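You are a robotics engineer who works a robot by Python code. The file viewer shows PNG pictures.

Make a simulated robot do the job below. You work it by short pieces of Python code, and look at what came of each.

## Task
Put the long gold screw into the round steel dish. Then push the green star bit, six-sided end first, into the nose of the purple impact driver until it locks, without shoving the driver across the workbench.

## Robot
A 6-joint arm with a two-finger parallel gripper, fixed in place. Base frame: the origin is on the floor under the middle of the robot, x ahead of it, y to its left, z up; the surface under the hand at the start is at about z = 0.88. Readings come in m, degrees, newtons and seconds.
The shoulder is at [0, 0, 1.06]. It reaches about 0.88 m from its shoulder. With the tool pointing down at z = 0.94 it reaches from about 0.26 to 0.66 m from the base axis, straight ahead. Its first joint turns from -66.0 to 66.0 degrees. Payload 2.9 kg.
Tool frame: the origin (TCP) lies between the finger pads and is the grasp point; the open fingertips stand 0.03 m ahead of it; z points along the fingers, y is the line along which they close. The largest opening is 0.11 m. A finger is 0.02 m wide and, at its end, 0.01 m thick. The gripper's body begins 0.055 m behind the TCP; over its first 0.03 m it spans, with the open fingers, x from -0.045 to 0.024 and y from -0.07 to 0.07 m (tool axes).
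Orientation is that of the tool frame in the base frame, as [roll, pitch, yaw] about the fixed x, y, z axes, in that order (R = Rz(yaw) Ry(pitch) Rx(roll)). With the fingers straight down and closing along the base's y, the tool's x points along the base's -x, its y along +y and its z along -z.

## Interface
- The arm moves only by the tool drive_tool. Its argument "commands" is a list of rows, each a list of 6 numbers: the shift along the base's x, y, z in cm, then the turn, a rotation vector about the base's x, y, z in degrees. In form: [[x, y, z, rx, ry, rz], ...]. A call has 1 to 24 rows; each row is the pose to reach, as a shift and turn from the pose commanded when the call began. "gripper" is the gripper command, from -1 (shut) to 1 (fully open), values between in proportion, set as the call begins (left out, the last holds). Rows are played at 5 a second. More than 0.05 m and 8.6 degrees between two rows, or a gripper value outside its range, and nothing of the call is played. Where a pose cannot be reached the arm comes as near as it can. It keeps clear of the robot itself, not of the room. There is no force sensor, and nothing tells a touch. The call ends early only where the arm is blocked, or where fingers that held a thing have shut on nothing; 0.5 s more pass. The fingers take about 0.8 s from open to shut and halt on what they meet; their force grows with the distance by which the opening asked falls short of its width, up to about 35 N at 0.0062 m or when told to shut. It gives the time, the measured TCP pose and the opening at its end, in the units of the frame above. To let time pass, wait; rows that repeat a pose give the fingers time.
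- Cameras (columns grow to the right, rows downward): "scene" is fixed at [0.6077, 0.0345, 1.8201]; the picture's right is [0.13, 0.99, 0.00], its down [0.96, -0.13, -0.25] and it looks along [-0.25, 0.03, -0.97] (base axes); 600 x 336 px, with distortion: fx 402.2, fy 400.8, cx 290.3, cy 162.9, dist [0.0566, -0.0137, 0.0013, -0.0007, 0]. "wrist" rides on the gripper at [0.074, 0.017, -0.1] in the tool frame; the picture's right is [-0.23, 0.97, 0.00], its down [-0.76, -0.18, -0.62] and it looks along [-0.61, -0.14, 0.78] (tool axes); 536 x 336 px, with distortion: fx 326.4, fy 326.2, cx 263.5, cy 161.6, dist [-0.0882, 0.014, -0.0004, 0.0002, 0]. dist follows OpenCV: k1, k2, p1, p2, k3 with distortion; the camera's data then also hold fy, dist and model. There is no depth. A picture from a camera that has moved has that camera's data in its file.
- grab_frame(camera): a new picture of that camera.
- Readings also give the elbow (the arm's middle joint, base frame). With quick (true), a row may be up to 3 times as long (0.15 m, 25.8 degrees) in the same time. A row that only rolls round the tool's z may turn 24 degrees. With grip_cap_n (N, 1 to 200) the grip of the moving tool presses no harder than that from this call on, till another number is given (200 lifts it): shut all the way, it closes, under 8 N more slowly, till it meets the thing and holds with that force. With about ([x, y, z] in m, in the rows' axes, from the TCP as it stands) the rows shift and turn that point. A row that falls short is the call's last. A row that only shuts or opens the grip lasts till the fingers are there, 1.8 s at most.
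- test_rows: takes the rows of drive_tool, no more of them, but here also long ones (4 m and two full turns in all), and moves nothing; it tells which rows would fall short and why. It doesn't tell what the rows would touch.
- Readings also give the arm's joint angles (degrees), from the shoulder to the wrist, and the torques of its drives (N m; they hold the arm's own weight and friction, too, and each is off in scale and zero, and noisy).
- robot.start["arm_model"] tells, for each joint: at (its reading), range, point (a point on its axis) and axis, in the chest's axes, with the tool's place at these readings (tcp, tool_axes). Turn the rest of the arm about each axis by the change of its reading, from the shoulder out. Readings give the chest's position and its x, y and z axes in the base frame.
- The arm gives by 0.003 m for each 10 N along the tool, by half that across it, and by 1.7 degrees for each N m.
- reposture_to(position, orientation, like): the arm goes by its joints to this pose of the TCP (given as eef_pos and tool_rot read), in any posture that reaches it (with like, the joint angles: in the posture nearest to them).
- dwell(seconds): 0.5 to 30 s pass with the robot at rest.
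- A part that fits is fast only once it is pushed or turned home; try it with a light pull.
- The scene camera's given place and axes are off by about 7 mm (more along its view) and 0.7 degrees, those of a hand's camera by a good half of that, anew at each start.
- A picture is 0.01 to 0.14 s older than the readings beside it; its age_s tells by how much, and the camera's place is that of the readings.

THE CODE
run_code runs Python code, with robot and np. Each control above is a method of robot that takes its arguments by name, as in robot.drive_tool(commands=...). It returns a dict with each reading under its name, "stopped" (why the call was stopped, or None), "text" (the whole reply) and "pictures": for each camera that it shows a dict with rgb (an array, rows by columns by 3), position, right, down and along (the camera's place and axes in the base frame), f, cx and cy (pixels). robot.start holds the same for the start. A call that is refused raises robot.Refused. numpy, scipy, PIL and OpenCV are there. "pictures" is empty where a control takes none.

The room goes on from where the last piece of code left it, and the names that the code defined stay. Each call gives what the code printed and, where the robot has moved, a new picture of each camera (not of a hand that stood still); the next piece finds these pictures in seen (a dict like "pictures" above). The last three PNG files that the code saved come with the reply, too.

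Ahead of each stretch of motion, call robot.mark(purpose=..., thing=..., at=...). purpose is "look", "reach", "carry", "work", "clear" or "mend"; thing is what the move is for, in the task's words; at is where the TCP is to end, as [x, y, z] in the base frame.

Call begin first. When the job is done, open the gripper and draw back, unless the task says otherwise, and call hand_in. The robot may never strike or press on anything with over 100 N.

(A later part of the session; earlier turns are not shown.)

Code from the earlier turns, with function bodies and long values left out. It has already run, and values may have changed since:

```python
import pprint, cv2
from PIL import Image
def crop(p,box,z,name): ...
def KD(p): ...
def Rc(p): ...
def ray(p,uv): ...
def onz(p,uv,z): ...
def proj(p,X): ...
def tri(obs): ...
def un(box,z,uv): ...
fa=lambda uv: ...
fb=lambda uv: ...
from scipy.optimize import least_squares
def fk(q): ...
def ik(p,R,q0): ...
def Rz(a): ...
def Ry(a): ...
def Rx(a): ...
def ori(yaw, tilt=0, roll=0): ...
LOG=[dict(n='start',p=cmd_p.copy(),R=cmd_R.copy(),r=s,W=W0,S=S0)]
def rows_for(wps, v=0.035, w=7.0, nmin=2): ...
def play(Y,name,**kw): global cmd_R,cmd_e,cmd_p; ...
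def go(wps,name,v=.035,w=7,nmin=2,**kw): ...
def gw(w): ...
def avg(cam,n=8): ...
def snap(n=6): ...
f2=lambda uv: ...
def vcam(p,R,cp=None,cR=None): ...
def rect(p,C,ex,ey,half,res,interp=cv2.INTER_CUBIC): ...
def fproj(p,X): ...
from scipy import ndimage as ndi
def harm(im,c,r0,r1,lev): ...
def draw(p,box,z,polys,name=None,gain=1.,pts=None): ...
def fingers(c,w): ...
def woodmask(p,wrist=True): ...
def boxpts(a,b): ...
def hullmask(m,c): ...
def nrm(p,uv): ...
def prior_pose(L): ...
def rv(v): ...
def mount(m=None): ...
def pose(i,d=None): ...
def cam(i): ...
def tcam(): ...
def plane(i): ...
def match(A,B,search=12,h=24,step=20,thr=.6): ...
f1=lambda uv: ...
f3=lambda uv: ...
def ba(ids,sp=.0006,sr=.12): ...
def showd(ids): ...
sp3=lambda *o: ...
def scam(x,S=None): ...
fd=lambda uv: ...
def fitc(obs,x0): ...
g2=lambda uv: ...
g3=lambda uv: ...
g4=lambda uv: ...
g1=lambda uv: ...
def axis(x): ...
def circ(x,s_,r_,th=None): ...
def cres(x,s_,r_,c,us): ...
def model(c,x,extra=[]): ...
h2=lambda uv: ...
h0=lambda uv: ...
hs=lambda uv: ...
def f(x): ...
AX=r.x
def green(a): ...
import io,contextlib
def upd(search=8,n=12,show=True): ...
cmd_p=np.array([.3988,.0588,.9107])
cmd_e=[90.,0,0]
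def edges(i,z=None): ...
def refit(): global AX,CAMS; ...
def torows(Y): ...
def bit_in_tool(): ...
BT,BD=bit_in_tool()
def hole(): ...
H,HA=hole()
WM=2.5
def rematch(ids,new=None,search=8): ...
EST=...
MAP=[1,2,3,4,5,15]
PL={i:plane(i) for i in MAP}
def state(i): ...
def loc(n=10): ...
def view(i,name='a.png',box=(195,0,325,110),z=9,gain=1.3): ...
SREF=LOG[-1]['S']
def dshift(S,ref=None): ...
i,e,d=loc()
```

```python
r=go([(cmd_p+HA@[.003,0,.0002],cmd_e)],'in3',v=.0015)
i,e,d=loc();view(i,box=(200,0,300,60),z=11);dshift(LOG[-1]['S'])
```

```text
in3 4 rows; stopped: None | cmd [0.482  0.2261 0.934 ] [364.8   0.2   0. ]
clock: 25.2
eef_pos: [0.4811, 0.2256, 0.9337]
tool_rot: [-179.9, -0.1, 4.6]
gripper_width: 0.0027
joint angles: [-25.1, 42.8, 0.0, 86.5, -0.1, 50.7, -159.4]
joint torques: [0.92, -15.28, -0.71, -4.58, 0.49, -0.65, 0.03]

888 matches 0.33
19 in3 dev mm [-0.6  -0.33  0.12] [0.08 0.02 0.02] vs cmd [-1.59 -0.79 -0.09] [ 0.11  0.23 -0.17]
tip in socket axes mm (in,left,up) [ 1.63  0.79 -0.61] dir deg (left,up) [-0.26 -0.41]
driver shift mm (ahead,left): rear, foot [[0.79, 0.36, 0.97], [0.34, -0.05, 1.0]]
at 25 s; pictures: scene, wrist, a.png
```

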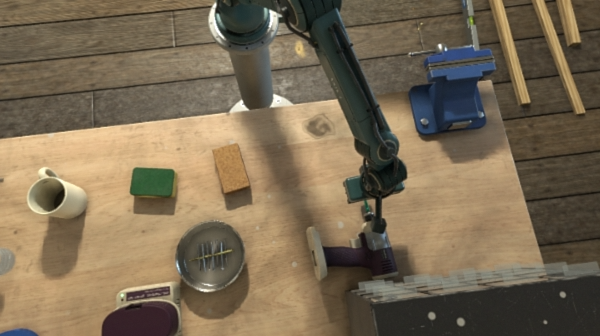

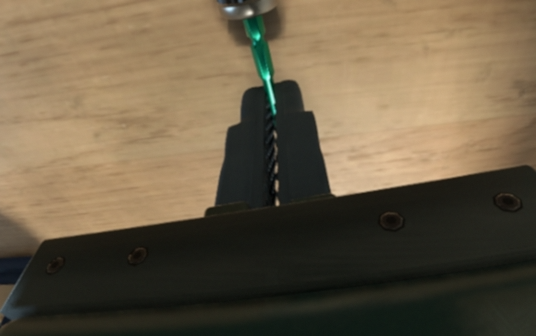

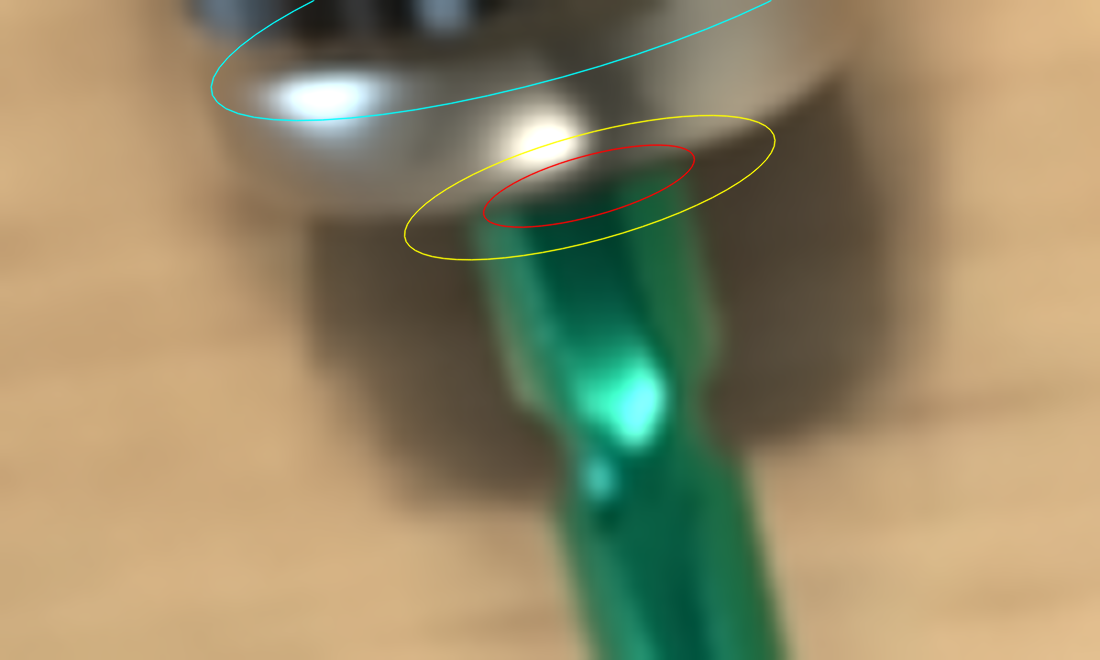

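```python
def rl(a,sg,n=25):
    u=a.copy()
    for _ in range(n): u*=ndi.gaussian_filter(a/(ndi.gaussian_filter(u,(sg,sg,0))+1e-6),(sg,sg,0))
    return u
rows=[]
for dec in(0,1):
    ims=[]
    for j in(2,3,4):
        c=cam(j)
        if dec: c['rgbf']=rl(c['rgbf'].astype(float)+1,.9)
        im=rect(c,H,-HA[:,1],-HA[:,2],.008,.00004,cv2.INTER_LANCZOS4);im=np.ascontiguousarray(np.clip(im*3.8,0,255).astype(np.uint8))
        cv2.drawMarker(im,(200,200),(255,0,0),cv2.MARKER_CROSS,10,1)
        ims.append(im)
    rows.append(np.hstack(ims))
Image.fromarray(np.vstack(rows)).save('a.png')
ims=[]
for j in(2,3,4):
    u=np.round(fproj(cam(j),H)[0]).astype(int);a=cam(j)['rgbf'][u[1]-15:u[1]+16,u[0]-10:u[0]+11]
    ims.append(np.kron(np.clip(a*4,0,255),np.ones((20,20,1))))
Image.fromarray(np.hstack(ims).astype(np.uint8)).save('b.png')
crop(LOG[-1]['S'],(295,185,435,315),8,'c.png')
```

```text
at 25 s; pictures: a.png, b.png, c.png
```

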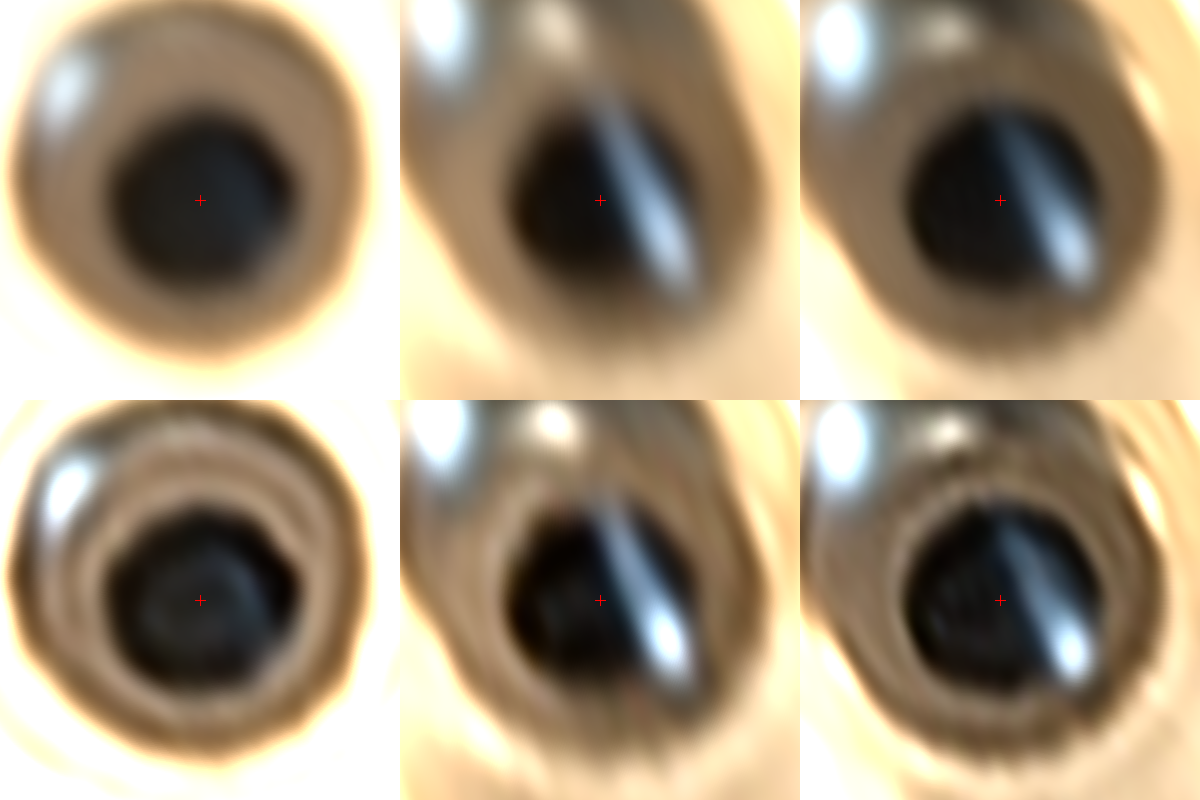

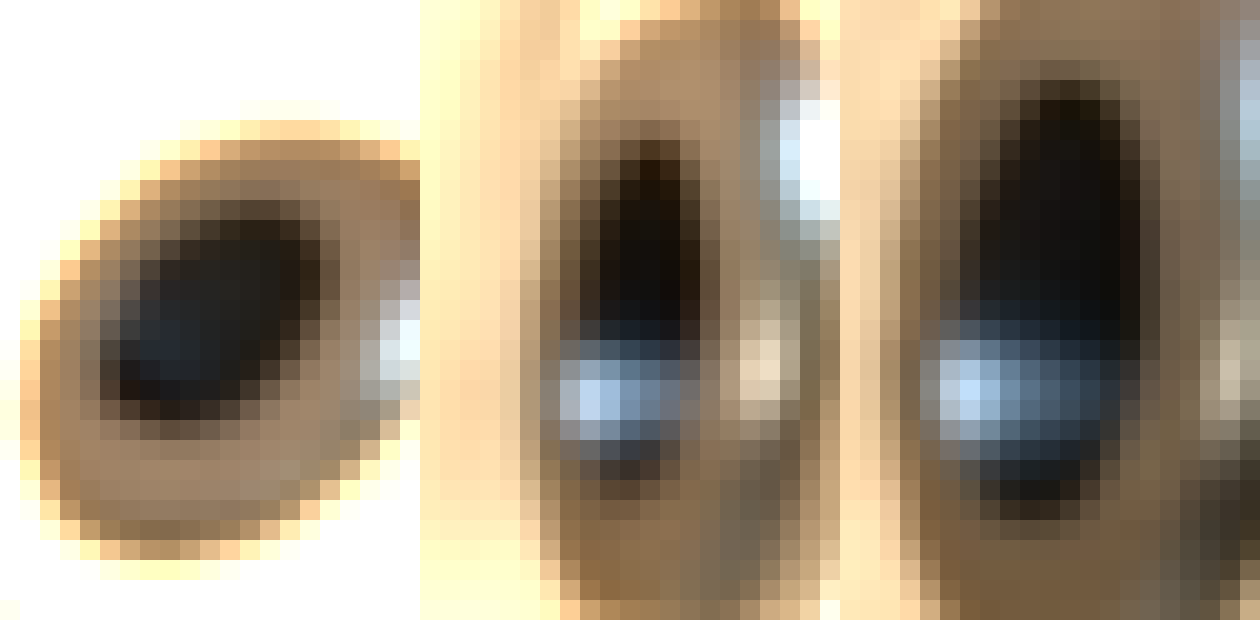

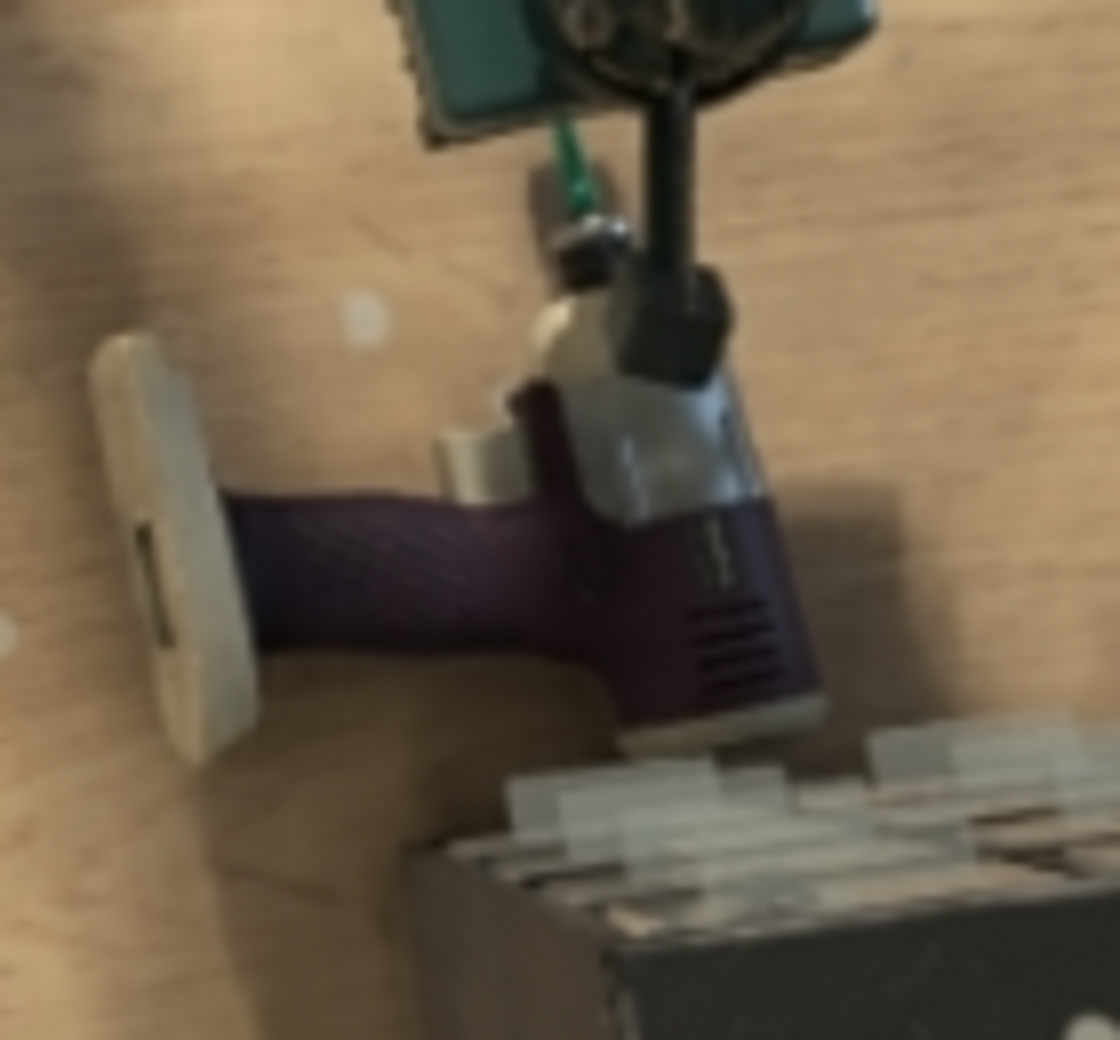

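```python
H0=H.copy();HA0=HA.copy();NS={18:np.zeros(3)}
def nose_img(i,sh,s0,s1,m=0):
    # collar's upper surface, unrolled
    c=cam(i);S,T=np.meshgrid(np.arange(s0-m,s1+m,.0001),np.arange(-.0085-m,.0085+m,.0001),indexing='ij')
    Z=np.sqrt(np.maximum(.011**2-T**2,1e-6));X=H0+sh+np.stack([S,-T,Z],-1)@HA0.T
    uv=fproj(c,X.reshape(-1,3)).reshape(*S.shape,2)
    return ndi.map_coordinates(np.log(c['rgbf'].mean(2).clip(10,150)),[uv[...,1],uv[...,0]],order=1),uv[...,1]>1
def track(i,ref,guess=None,s0=.001,s1=.022):
    a,ma=nose_img(ref,NS[ref],s0,s1)
    def cost(x):
        b,mb=nose_img(i,HA0@[x[0]*1e-3,x[1]*1e-3,0],s0,s1);m=ma&mb
        return 1. if m.sum()<3000 else 1-np.corrcoef(a[m],b[m])[0,1]
    g=(HA0.T@NS[max(NS)])[:2]*1e3
    x0=min([g+[dx,0] for dx in np.arange(-4,8,.5)],key=cost)
    from scipy.optimize import minimize
    r=minimize(cost,x0,method='Nelder-Mead',options=dict(xatol=.01,fatol=1e-6,initial_simplex=[x0,x0+[.3,0],x0+[0,.3]]))
    NS[i]=HA0@[r.x[0]*1e-3,r.x[1]*1e-3,0]
    global H
    H=H0+NS[i];print(i,'nose moved mm (in,left)',r.x.round(2),'cc',round(1-r.fun,3));return state(i)
track(17,18);NS.pop(17);e,d=track(19,18)
robot.mark(purpose='work',thing='green star bit',at=[float(v) for v in cmd_p+HA@([.024,0,0]-e)])
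r=go([(cmd_p+HA@[-.0005,-.00025,.0008],cmd_e)],'slide up',v=.0015)
i,e,d=loc();e,d=track(i,18);view(i,box=(200,0,300,60),z=11);dshift(LOG[-1]['S'])
```

```text
17 nose moved mm (in,left) [-0.02  0.09] cc 0.992
tip in socket axes mm (in,left,up) [-0.25  0.14  0.68] dir deg (left,up) [-0.29 -0.26]
19 nose moved mm (in,left) [1.49 0.58] cc 0.994
tip in socket axes mm (in,left,up) [ 0.14  0.21 -0.61] dir deg (left,up) [-0.26 -0.41]
slide up 2 rows; stopped: None | cmd [0.4816 0.2258 0.9348] [364.8   0.2   0. ]
clock: 25.8
eef_pos: [0.4809, 0.2262, 0.9335]
tool_rot: [-179.8, -0.1, 4.6]
gripper_width: 0.0027
joint angles: [-25.1, 42.7, 0.0, 86.4, -0.1, 50.9, -159.4]
joint torques: [0.97, -15.71, -0.6, -5.04, 0.57, -0.51, 0.02]

896 matches 0.33
20 slide up dev mm [-0.11 -0.76  0.75] [0.04 0.01 0.06] vs cmd [-0.81 -0.56  0.01] [ 0.13  0.22 -0.16]
tip in socket axes mm (in,left,up) [0.44 0.14 0.28] dir deg (left,up) [-0.25 -0.4 ]
20 nose moved mm (in,left) [1.68 0.57] cc 0.991
tip in socket axes mm (in,left,up) [0.25 0.15 0.28] dir deg (left,up) [-0.25 -0.4 ]
driver shift mm (ahead,left): rear, foot [[1.21, 0.44, 0.96], [0.69, -0.04, 1.0]]
at 26 s; pictures: scene, wrist, a.png
```

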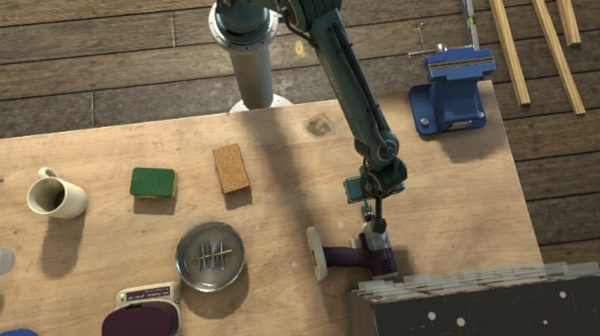

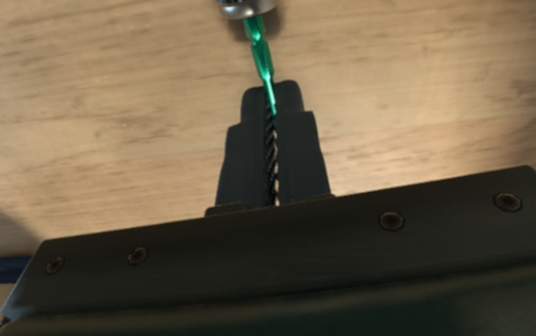

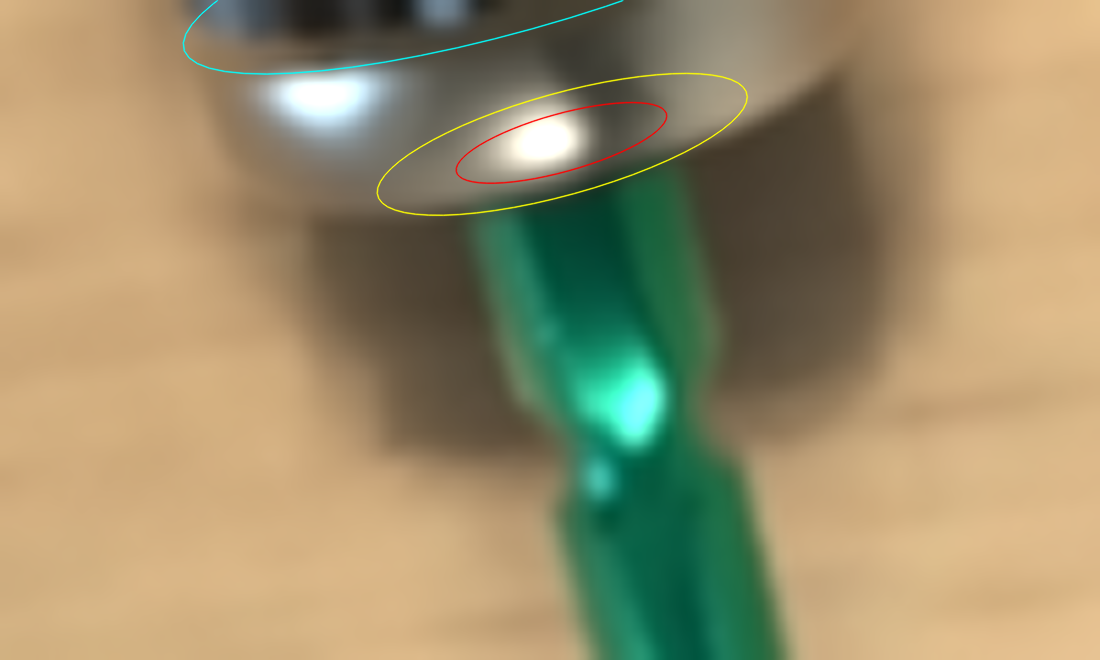

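```python
def xax(x,sh=0):
    y=np.array(x,float).copy();y[:3]+=sh;return y
def cedge(c,x,s_,r_,ths,sign,w=2.5):
    g=ndi.gaussian_filter(c['rgbf'].mean(2),.3);out=[]
    for t in np.radians(ths):
        q=fproj(c,circ(x,s_,r_,np.array([t-.01,t,t+.01])));cen=fproj(c,circ(x,s_,0,np.array([0.])))[0]
        tg=q[2]-q[0];tg/=np.linalg.norm(tg);n=np.array([tg[1],-tg[0]]);n*=np.sign(n@(q[1]-cen))
        k=np.arange(-w,w+.01,.1);P=q[1]+k[:,None]*n
        if P[:,1].min()<-.5: continue
        v=ndi.map_coordinates(g,[P[:,1],P[:,0]],order=3,mode='nearest');dv=np.gradient(v)*sign*10;m=dv.argmax()
        if 2<m<len(k)-3 and dv[m]>3.5: out.append(P[m])
    return np.array(out)
X0=AX.copy();X0[:3]=H0
ED={}
for j in(2,3,4,5):
    c=cam(j)
    ED[j,0]=cedge(c,X0,0,.0038,np.arange(0,360,12) if j==2 else np.r_[np.arange(-95,70,12),150,162,174],1,1.5)
    ED[j,1]=cedge(c,AX,AX[6],AX[7],np.arange(20,130,6),-1)
    ED[j,2]=cedge(c,AX,AX[8],AX[9],np.arange(-20,170,6),1,2)
for j in(17,18): ED[j,1]=cedge(cam(j),AX,AX[6],AX[7],np.arange(30,120,5),1,3)
ims=[]
for j,box,z in[(2,(315,95,385,160),8),(4,(415,45,525,140),6)]:
    ims.append(draw(cam(j),box,z,[],None,1.8,np.concatenate([ED[j,k] for k in range(3)]))[:520])
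Image.fromarray(np.hstack(ims)).save('a.png')
ims=[draw(cam(j),(210,0,290,24),15,[fproj(cam(j),circ(xax(AX,NS.get(j,0)),AX[6],AX[7]))],None,1.7,ED.get((j,1))) for j in(17,18,20)]
Image.fromarray(np.vstack(ims)).save('b.png')
ims=[rect(cam(j),(.4,.075,EST['zt']+.0032),[0,1,0],[1,0,0],(.035,.006),.00006) for j in(1,2,9,10,14)]
Image.fromarray(np.clip(np.vstack(ims)*1.3,0,255).astype(np.uint8)).save('c.png')
```

```text
at 26 s; pictures: a.png, b.png, c.png
```

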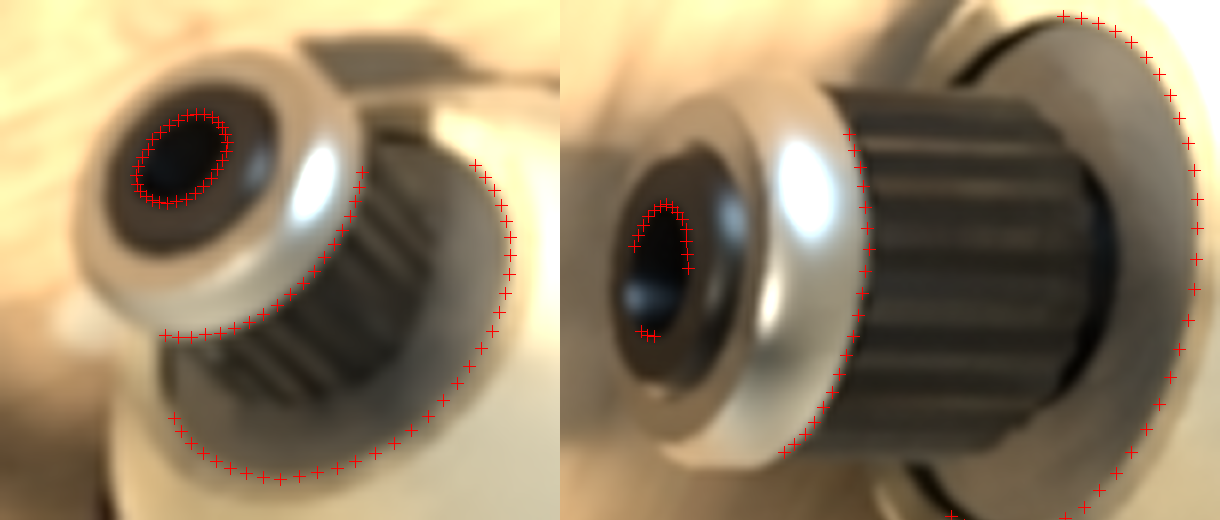

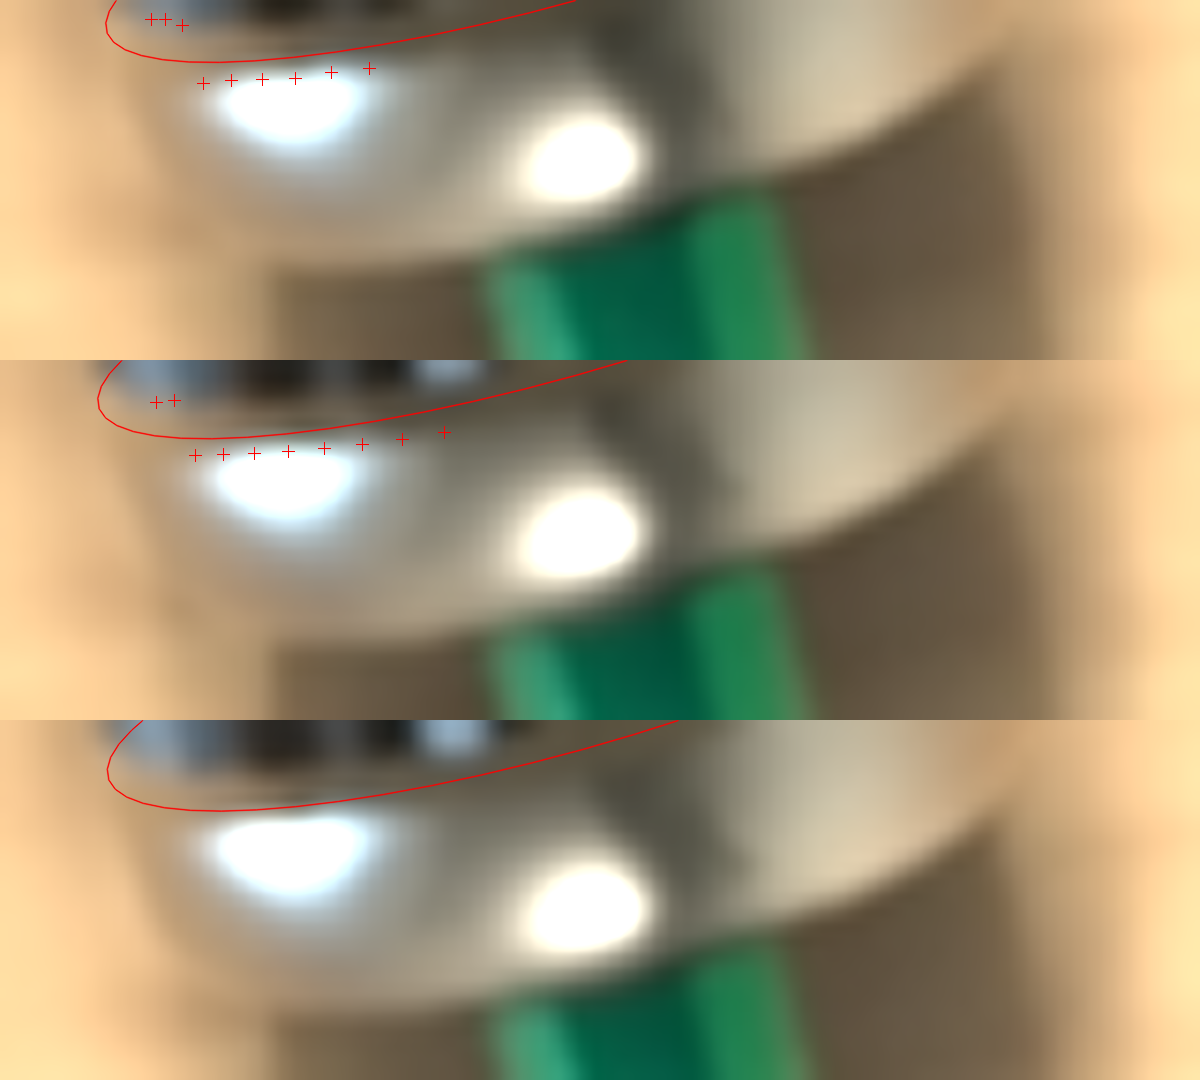

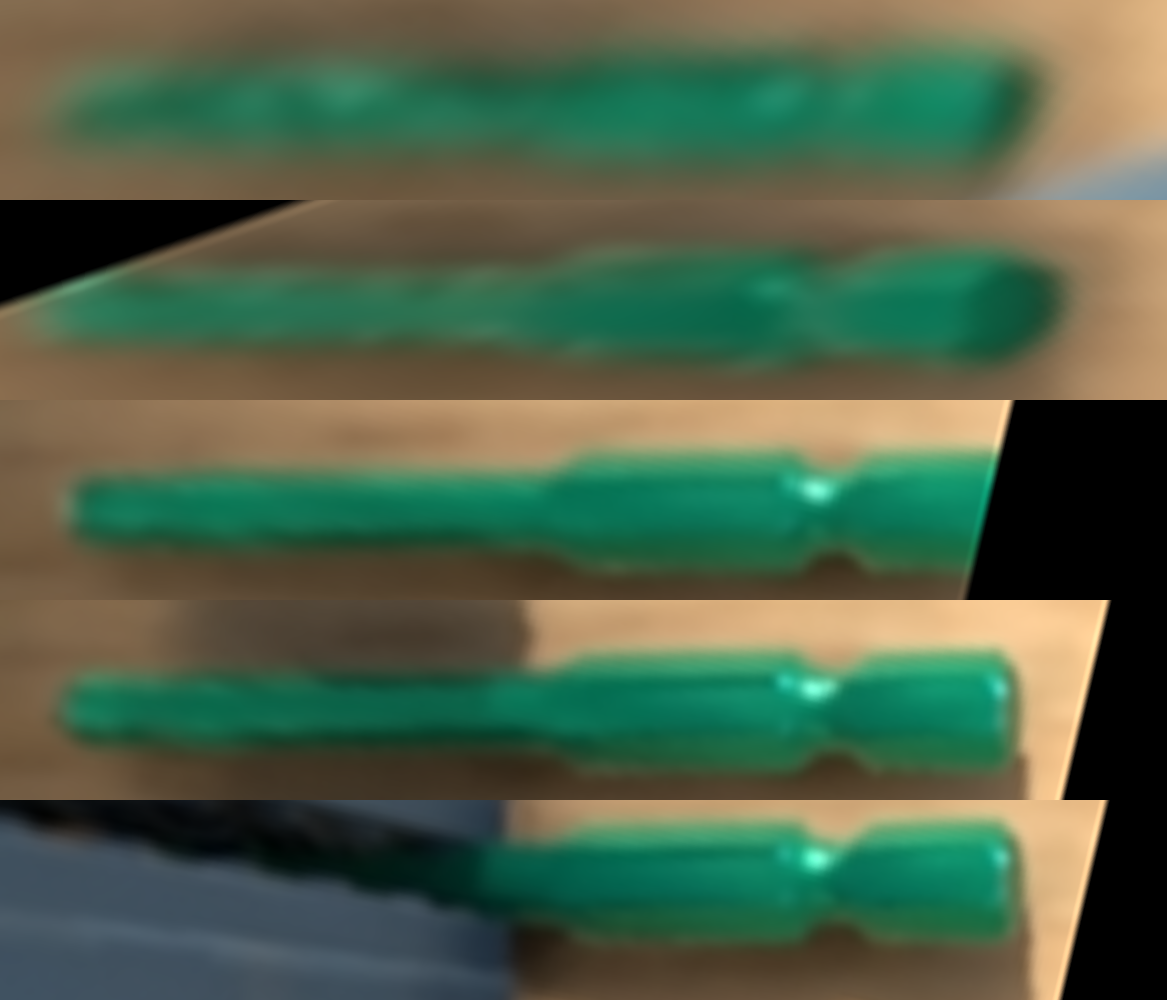

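```python
CAMS={j:cam(j) for j in(0,1,2,3,4,5)}
def cres2(x,s_,r_,c,us):
    q=fproj(c,circ(x,s_,r_,np.radians(np.arange(0,360.1,1.))));m=(q[1:]+q[:-1])/2;t=np.diff(q,axis=0);t/=np.linalg.norm(t,axis=1)[:,None]
    i=np.linalg.norm(m[None]-us[:,None],axis=2).argmin(1);v=us-m[i];return t[i,0]*v[:,1]-t[i,1]*v[:,0]
for ks in([0],[0,1],[0,1,2],[2]):
    def f(x): return np.concatenate([cres2(x,*((0,x[5]) if k==0 else x[4+2*k:6+2*k]),CAMS[j],ED[j,k]) for j in(2,3,4) for k in ks]+[[(x[3]-4.82)/1,(x[4]-1.1)/2],(x[5:]-AX[5:10])*20])
    r=least_squares(f,AX[:10],x_scale=[1e-3]*3+[1,1]+[1e-3]*5,loss='soft_l1',f_scale=.3)
    print(ks,(HA0.T@(r.x[:3]-H0)*1e3).round(2),r.x[3:5].round(2),(r.x[5:]*1e3).round(2),r.fun.std().round(2),(np.sqrt(np.diag(np.linalg.inv(r.jac.T@r.jac)))*r.fun.std()*1e3)[:3].round(2))
# bit's outline in the tool frame
def bitprof(i,x0,x1):
    c=tcam();c['rgb']=LOG[i]['W']['rgb'];c['rgbf']=LOG[i]['W']['rgbf']
    im=rect(c,((x0+x1)/2,0,BT[2]),[0,1,0],[1,0,0],(.007,(x1-x0)/2),.00002).mean(0);ys=-7+np.arange(len(im))*.02
    dg=np.gradient(ndi.gaussian_filter1d(im[:,1]-im[:,0],8));a,b=ys[dg.argmax()],ys[dg.argmin()];return round((a+b)/2,2),round(b-a,2)
print(BT)
for j in(14,15,16,18,19,20): print(j,bitprof(j,.033,.037),bitprof(j,.018,.026))
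ims=[]
for j in(17,18,20):
    im=rect(cam(j),H0+NS.get(j,0),-HA0[:,1],-HA0[:,0],(.016,.006),.00003);im=np.ascontiguousarray(np.clip((im-[70,50,30])*2.6,0,255).astype(np.uint8))
    for t in(-11.5,-3.7,0,3.7,11.5): cv2.line(im,(int(533+t/.03),0),(int(533+t/.03),30),(255,0,0),1);cv2.line(im,(int(533+t/.03),330),(int(533+t/.03),400),(255,0,0),1)
    ims.append(im)
Image.fromarray(np.vstack(ims)).save('a.png')
```

```text
[0] [ 0.03 -0.09 -0.07] [4.79 2.03] [ 3.78  6.4  11.34 22.27 15.19] 0.14 [0.04 0.03 0.05]
[0, 1] [ 0.01 -0.08 -0.01] [4.97 1.52] [ 3.77  6.17 11.43 22.27 15.19] 0.14 [0.04 0.02 0.05]
[0, 1, 2] [ 0.08 -0.15 -0.14] [4.91 1.57] [ 3.78  6.13 11.5  22.3  15.29] 0.17 [0.04 0.02 0.05]
[2] [ 0.35 -0.37 -0.47] [5.16 1.82] [ 3.74  6.4  11.34 22.27 15.33] 0.17 [8.37 0.76 0.29]
[ 0.0409 -0.0003  0.027 ]
14 (np.float64(-0.11), np.float64(6.86)) (np.float64(-0.08), np.float64(6.92))
15 (np.float64(-0.01), np.float64(6.78)) (np.float64(0.01), np.float64(6.58))
16 (np.float64(-0.01), np.float64(6.78)) (np.float64(-0.02), np.float64(6.64))
18 (np.float64(-0.02), np.float64(6.76)) (np.float64(-0.01), np.float64(6.62))
19 (np.float64(-0.03), np.float64(6.74)) (np.float64(-0.02), np.float64(6.64))
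20 (np.float64(-0.02), np.float64(6.76)) (np.float64(-0.02), np.float64(6.64))
at 26 s; pictures: a.png
```

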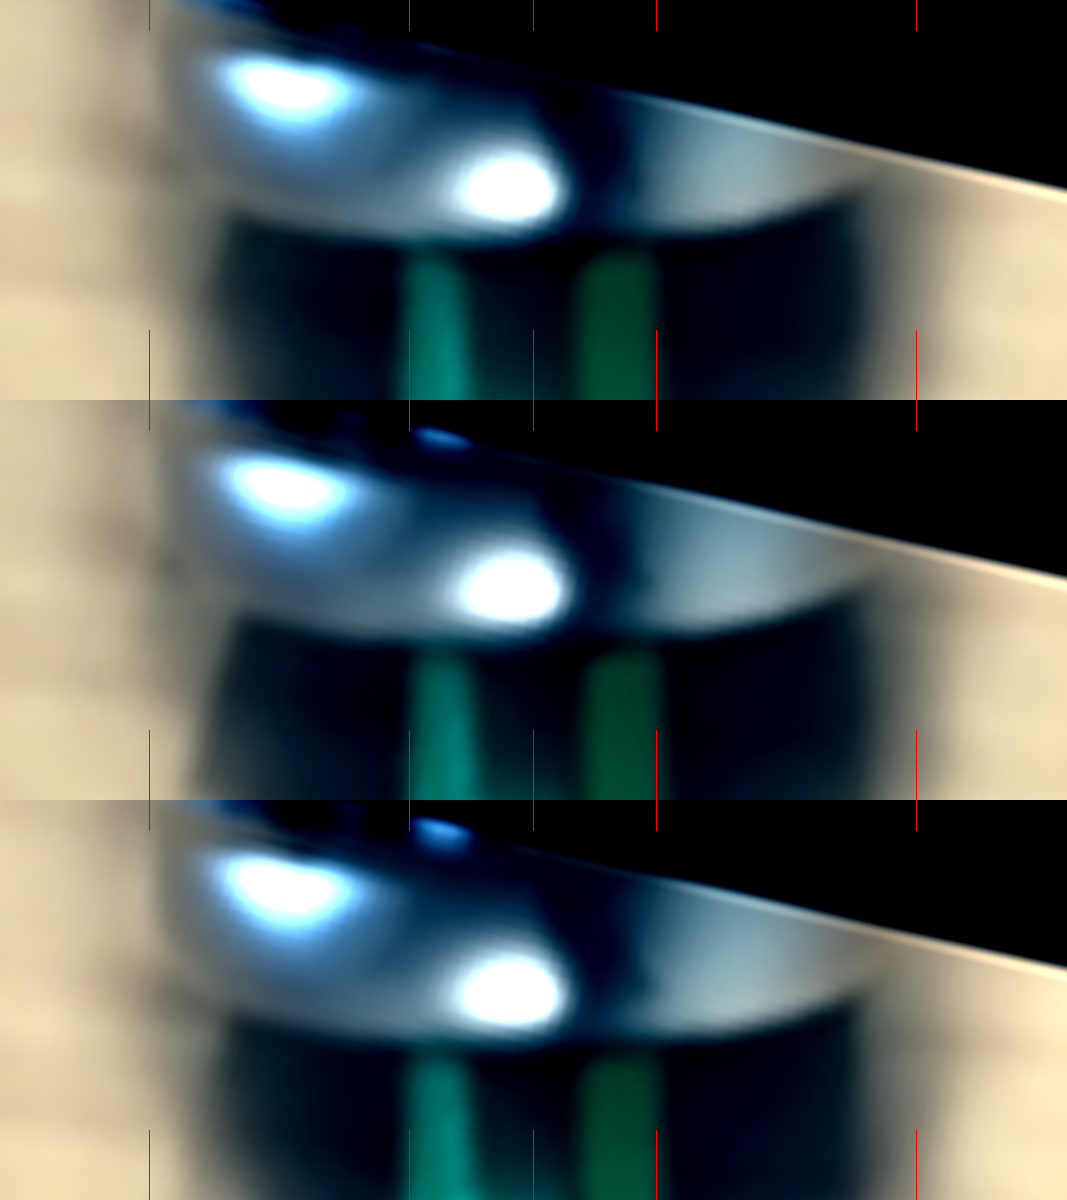

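```python
BT[1]=-.00003
def step(v,name,ref=18,de=(0,0,0),box=(200,0,300,60),z=11,vv=.0015):
    global i,e,d
    r=go([(cmd_p+HA@(np.array(v)*1e-3),np.array(cmd_e)+de)],name,v=vv)
    with contextlib.redirect_stdout(io.StringIO()): i,e,d=loc()
    showd([i]);e,d=track(i,ref);view(i,box=box,z=z);dshift(LOG[-1]['S']);return r
r=step([-.4,0,.55],'slide up2')
```

```text
slide up2 2 rows; stopped: None | cmd [0.4811 0.2258 0.9353] [364.8   0.2   0. ]
clock: 26.3
eef_pos: [0.4817, 0.2265, 0.9353]
tool_rot: [-179.8, -0.2, 4.5]
gripper_width: 0.0027
joint angles: [-25.1, 42.5, 0.0, 86.5, -0.1, 50.8, -159.4]
joint torques: [-0.12, -15.46, -0.61, -4.25, 0.43, -0.19, 0.05]

21 slide up2 dev mm [-0.52 -0.89  0.33] [0.01 0.01 0.03] vs cmd [-0.15 -0.66  0.77] [ 0.16  0.06 -0.22]
21 nose moved mm (in,left) [1.94 0.55] cc 0.988
tip in socket axes mm (in,left,up) [ 0.34 -0.29  1.7 ] dir deg (left,up) [-0.31 -0.23]
driver shift mm (ahead,left): rear, foot [[1.55, 0.82, 0.94], [1.24, -0.1, 0.99]]
at 26 s; pictures: scene, wrist, a.png
```

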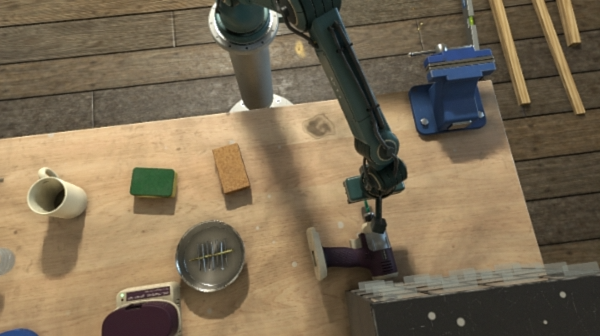

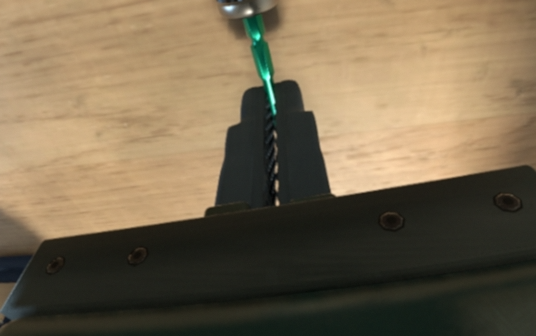

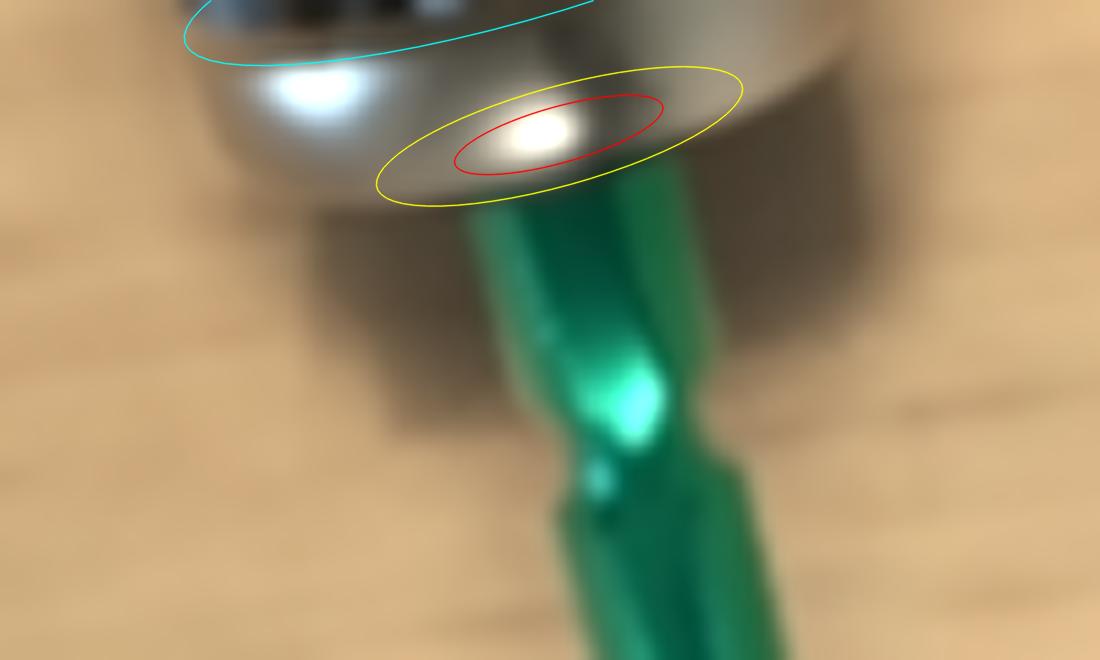

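```python
def timg(j,y0=0):
    c=tcam();c['rgb']=LOG[j]['W']['rgb'];c['rgbf']=LOG[j]['W']['rgbf']
    return rect(c,(.026,y0,.0274),[1,0,0],[0,1,0],(.019,.006),.00004)
def gm(im): return np.clip((im[...,1]-.85*im[...,0])/(im[...,1]+10),0,.4).astype(np.float32)
def shift(a,b,x0,x1):
    M=np.array([[1,0,x0],[0,1,30]],np.float32)
    cc,M=cv2.findTransformECC(a[30:-30,x0:x1],b,M,cv2.MOTION_TRANSLATION,(3,200,1e-7),None,5);return ((M[:,2]-[x0,30])*.04).round(2).tolist()
T={j:timg(j) for j in(12,13,14,15,16,18,19,21)}
for a,b in[(12,13),(13,14),(12,14),(14,15),(15,16),(16,19),(16,21)]:
    print(a,b,'shoulder',shift(gm(T[a]),gm(T[b]),120,330),'groove',shift(gm(T[a]),gm(T[b]),470,700),'end',shift(gm(T[a]),gm(T[b]),720,915) if b<17 else '')
Image.fromarray(np.clip(np.vstack([T[j] for j in(12,13,14,15)]),0,255).astype(np.uint8)).save('a.png')
for j in(17,18,19,20,21): print(j,(HA0.T@(pose(j)[0]-LOG[j]['p'])*1e3).round(2),LOG[j]['r']['joint torques'])
```

```text
12 13 shoulder [-0.06, 0.04] groove [0.13, -0.0] end [0.12, -0.02]
13 14 shoulder [-0.0, -0.45] groove [-0.06, -0.44] end [-0.02, -0.46]
12 14 shoulder [-0.09, -0.4] groove [0.08, -0.44] end [0.1, -0.48]
14 15 shoulder [0.67, -0.03] groove [-0.13, -0.05] end [0.08, 0.02]
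15 16 shoulder [-0.01, -0.01] groove [-0.19, -0.01] end [-0.1, -0.01]
16 19 shoulder [-0.02, -0.01] groove [0.12, 0.0] end 
16 21 shoulder [0.0, -0.01] groove [0.14, -0.01] end 
17 [-0.52 -1.39  0.58] [0.4, -14.83, -0.63, -4.29, 0.32, -0.12, 0.01]
18 [-0.55 -1.28  0.22] [0.09, -14.84, -0.68, -3.99, 0.34, -0.17, 0.02]
19 [-1.65 -0.65 -0.06] [0.92, -15.28, -0.71, -4.58, 0.49, -0.65, 0.03]
20 [-0.85 -0.49  0.03] [0.97, -15.71, -0.6, -5.04, 0.57, -0.51, 0.02]
21 [-0.19 -0.64  0.78] [-0.12, -15.46, -0.61, -4.25, 0.43, -0.19, 0.05]
at 26 s; pictures: a.png
```

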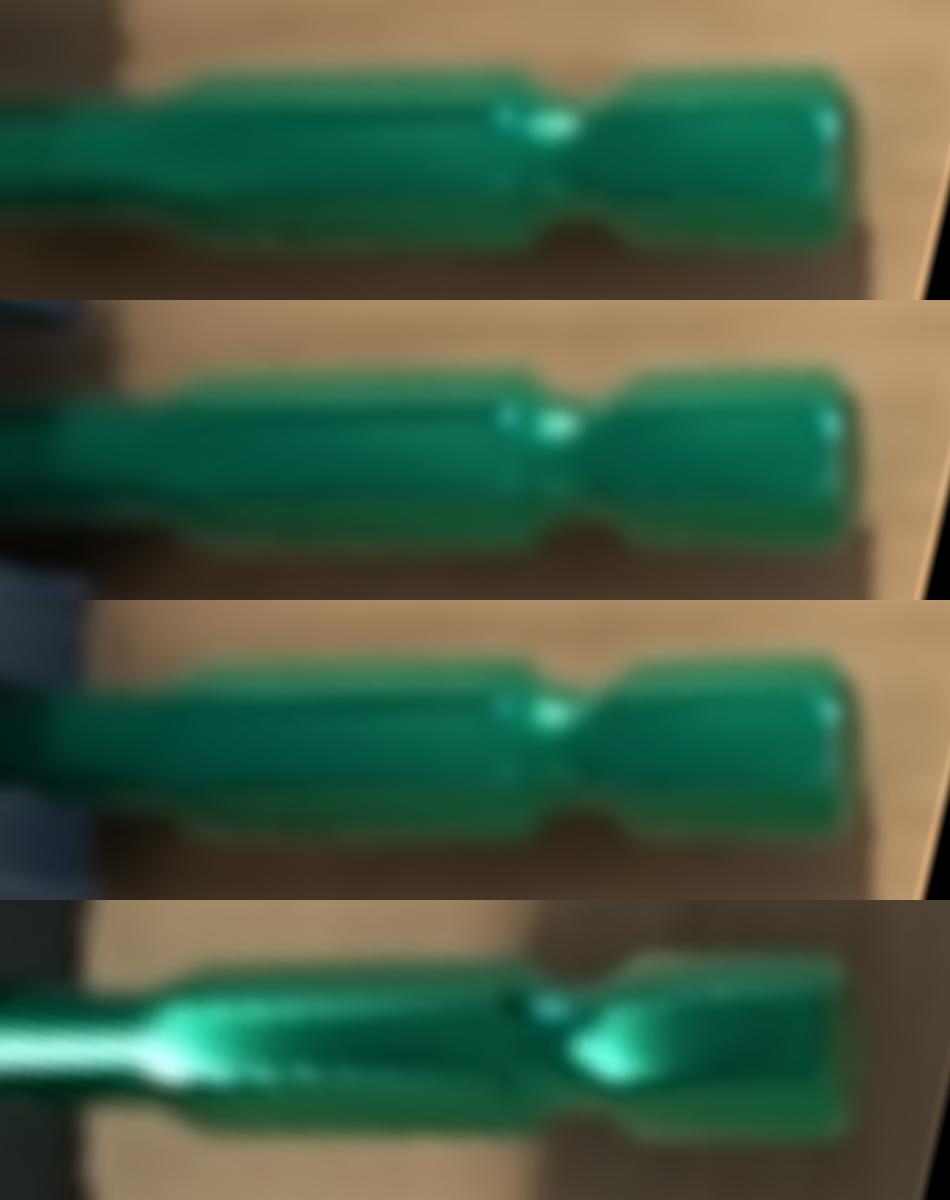

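```python
poly=np.array([(222,1),(277,1),(275,8),(268,13),(259,13),(243,17),(236,19.5),(228,19.5),(222,13),(219,6)])
from matplotlib.path import Path
```

```text
Traceback (most recent call last):
  File "code40", line 3, in <module>
    from matplotlib.path import Path
ModuleNotFoundError: No module named 'matplotlib'
at 26 s; pictures: none, as the robot has not moved
```

```python
poly=np.array([(218,2),(279,2),(277,9),(268,15),(263,16),(259,13),(243,17),(240,22),(230,22),(222,14),(218,6)],np.int32)
mk=np.zeros((336,536),np.uint8);cv2.fillPoly(mk,[poly],1);yy,xx=np.nonzero(mk);c0=np.array([248,10.])
def simfit(a,b,top=255):
    A=np.log(LOG[a]['W']['rgbf'].mean(2).clip(5,top))[yy,xx];B=ndi.spline_filter(np.log(LOG[b]['W']['rgbf'].mean(2).clip(5,top)))
    def f(x):
        v=ndi.map_coordinates(B,[c0[1]+(yy-c0[1])*(1+x[2])+x[5]*(xx-c0[0])+x[1],c0[0]+(xx-c0[0])*(1+x[2])-x[5]*(yy-c0[1])+x[0]],order=3,prefilter=False,mode='mirror');return v*x[3]+x[4]-A
    r=least_squares(f,[0,0,0,1,0,0],x_scale=[1,1,.03,1,1,.03],loss='soft_l1',f_scale=.02);return r.x[:2].round(2),'rel up mm',round(-r.x[2]*125,2),round(r.fun.std(),3)
for j in(17,19,20,21): print(j,simfit(18,j),'hand up',round((pose(j)[0]-pose(18)[0])[2]*1e3,2))
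ims=[draw(cam(j),(208,0,290,24),12,[],None,1.5) for j in(17,18,20,21)]
Image.fromarray(np.vstack(ims)).save('a.png')
a=np.hstack([draw(LOG[j]['S'],(345,198,405,290),9,[],None,1.6) for j in(18,21)]);Image.fromarray(a).save('b.png')
```

```text
17 (array([ 0.17, -1.  ]), 'rel up mm', np.float64(1.79), np.float64(0.044)) hand up 1.1
19 (array([0.41, 1.24]), 'rel up mm', np.float64(0.52), np.float64(0.035)) hand up -0.04
20 (array([0.39, 0.93]), 'rel up mm', np.float64(0.3), np.float64(0.038)) hand up 0.85
21 (array([0.11, 0.07]), 'rel up mm', np.float64(-0.45), np.float64(0.047)) hand up 2.16
at 26 s; pictures: a.png, b.png
```

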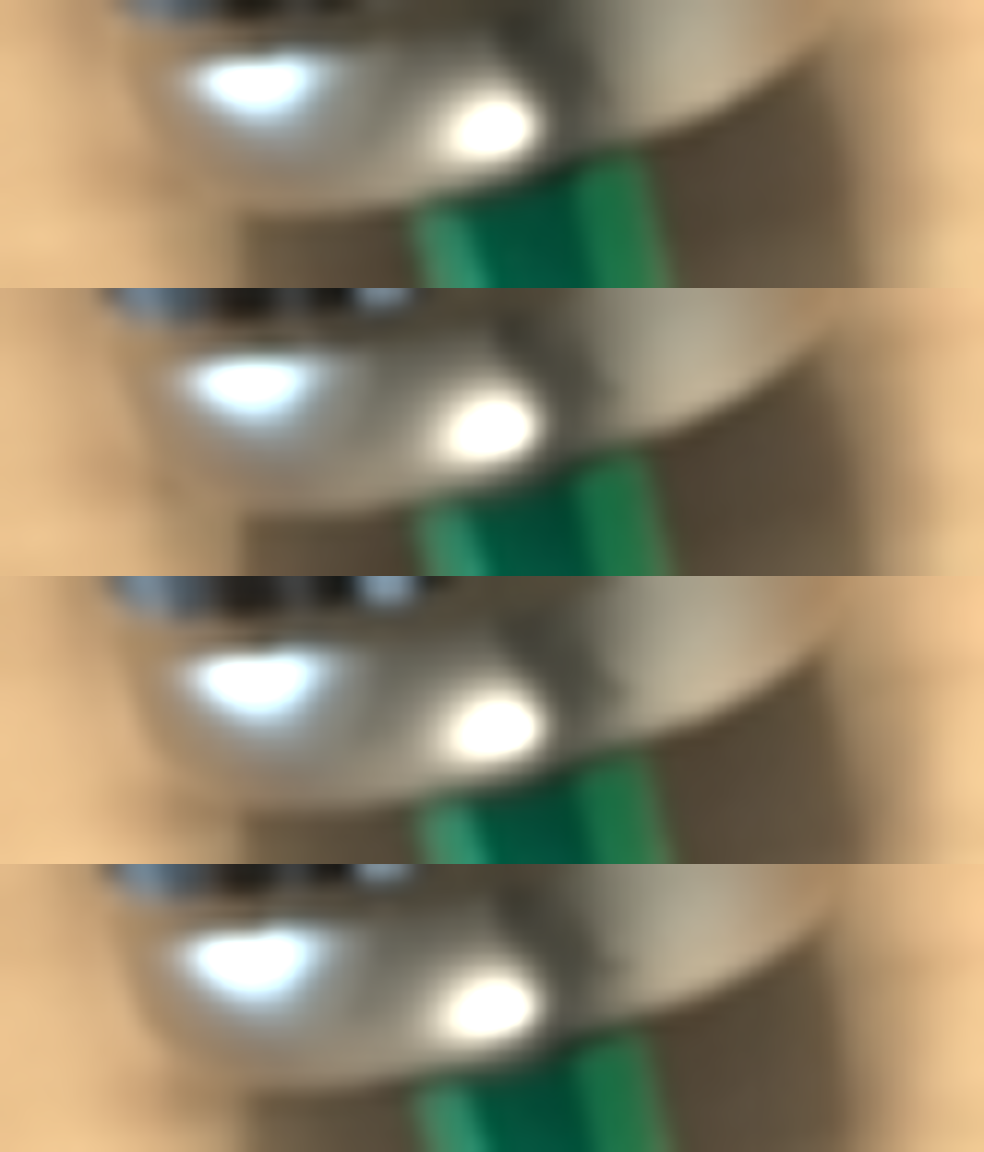

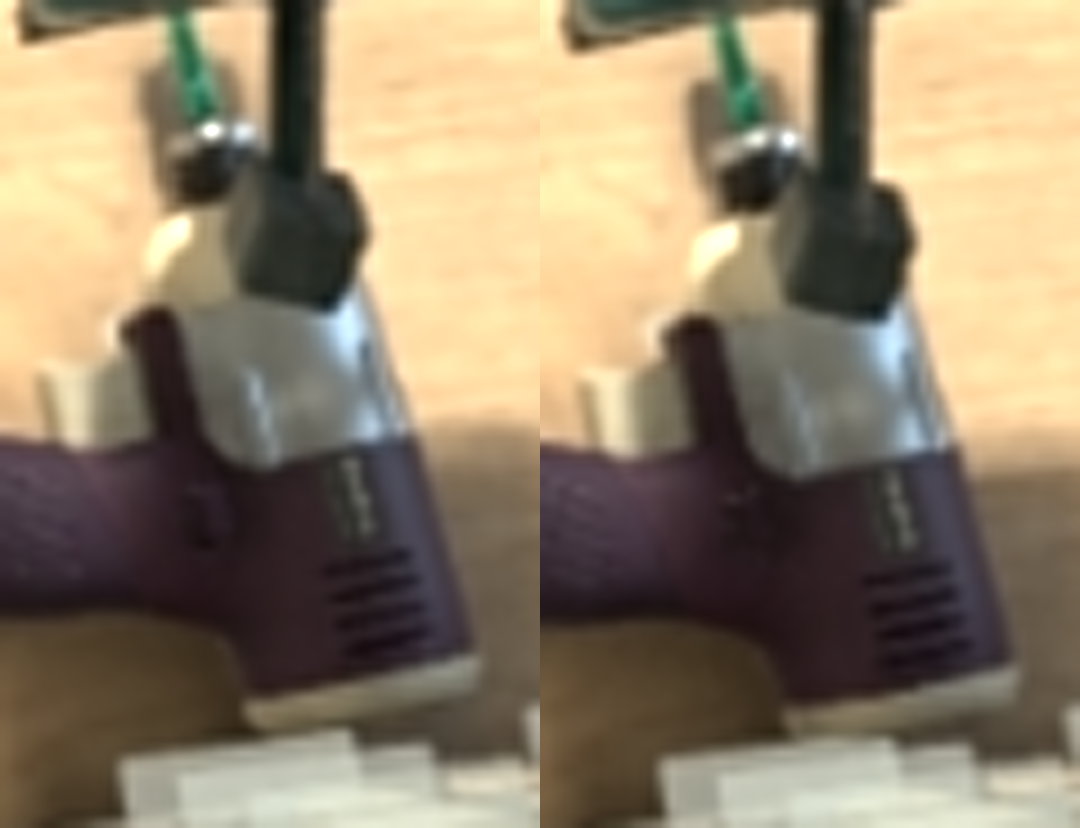

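```python
BT[2]+=.00037;BD=Ry(-.65)@BD;print(BD)
r=step([1.8,0,-.1],'try in')
print(simfit(18,i))
```

```text
[ 1.      0.0011 -0.0015]
try in 3 rows; stopped: None | cmd [0.4829 0.226  0.9353] [364.8   0.2   0. ]
clock: 27.2
eef_pos: [0.4835, 0.2254, 0.9348]
tool_rot: [-179.8, -0.2, 4.6]
gripper_width: 0.0027
joint angles: [-25.0, 42.9, 0.0, 86.1, 0.0, 50.9, -159.6]
joint torques: [0.93, -14.7, -0.65, -4.52, 0.39, 0.0, 0.01]

22 try in dev mm [-0.54 -0.28  0.07] [ 0.02 -0.01  0.02] vs cmd [-0.24 -0.94 -0.57] [ 0.13  0.09 -0.17]
22 nose moved mm (in,left) [1.53 0.41] cc 0.985
tip in socket axes mm (in,left,up) [ 2.38 -0.39 -0.14] dir deg (left,up) [-0.25 -0.92]
driver shift mm (ahead,left): rear, foot [[0.83, 0.38, 0.97], [0.32, -0.0, 1.0]]
(array([1.14, 7.03]), 'rel up mm', np.float64(-0.24), np.float64(0.062))
at 27 s; pictures: scene, wrist, a.png
```

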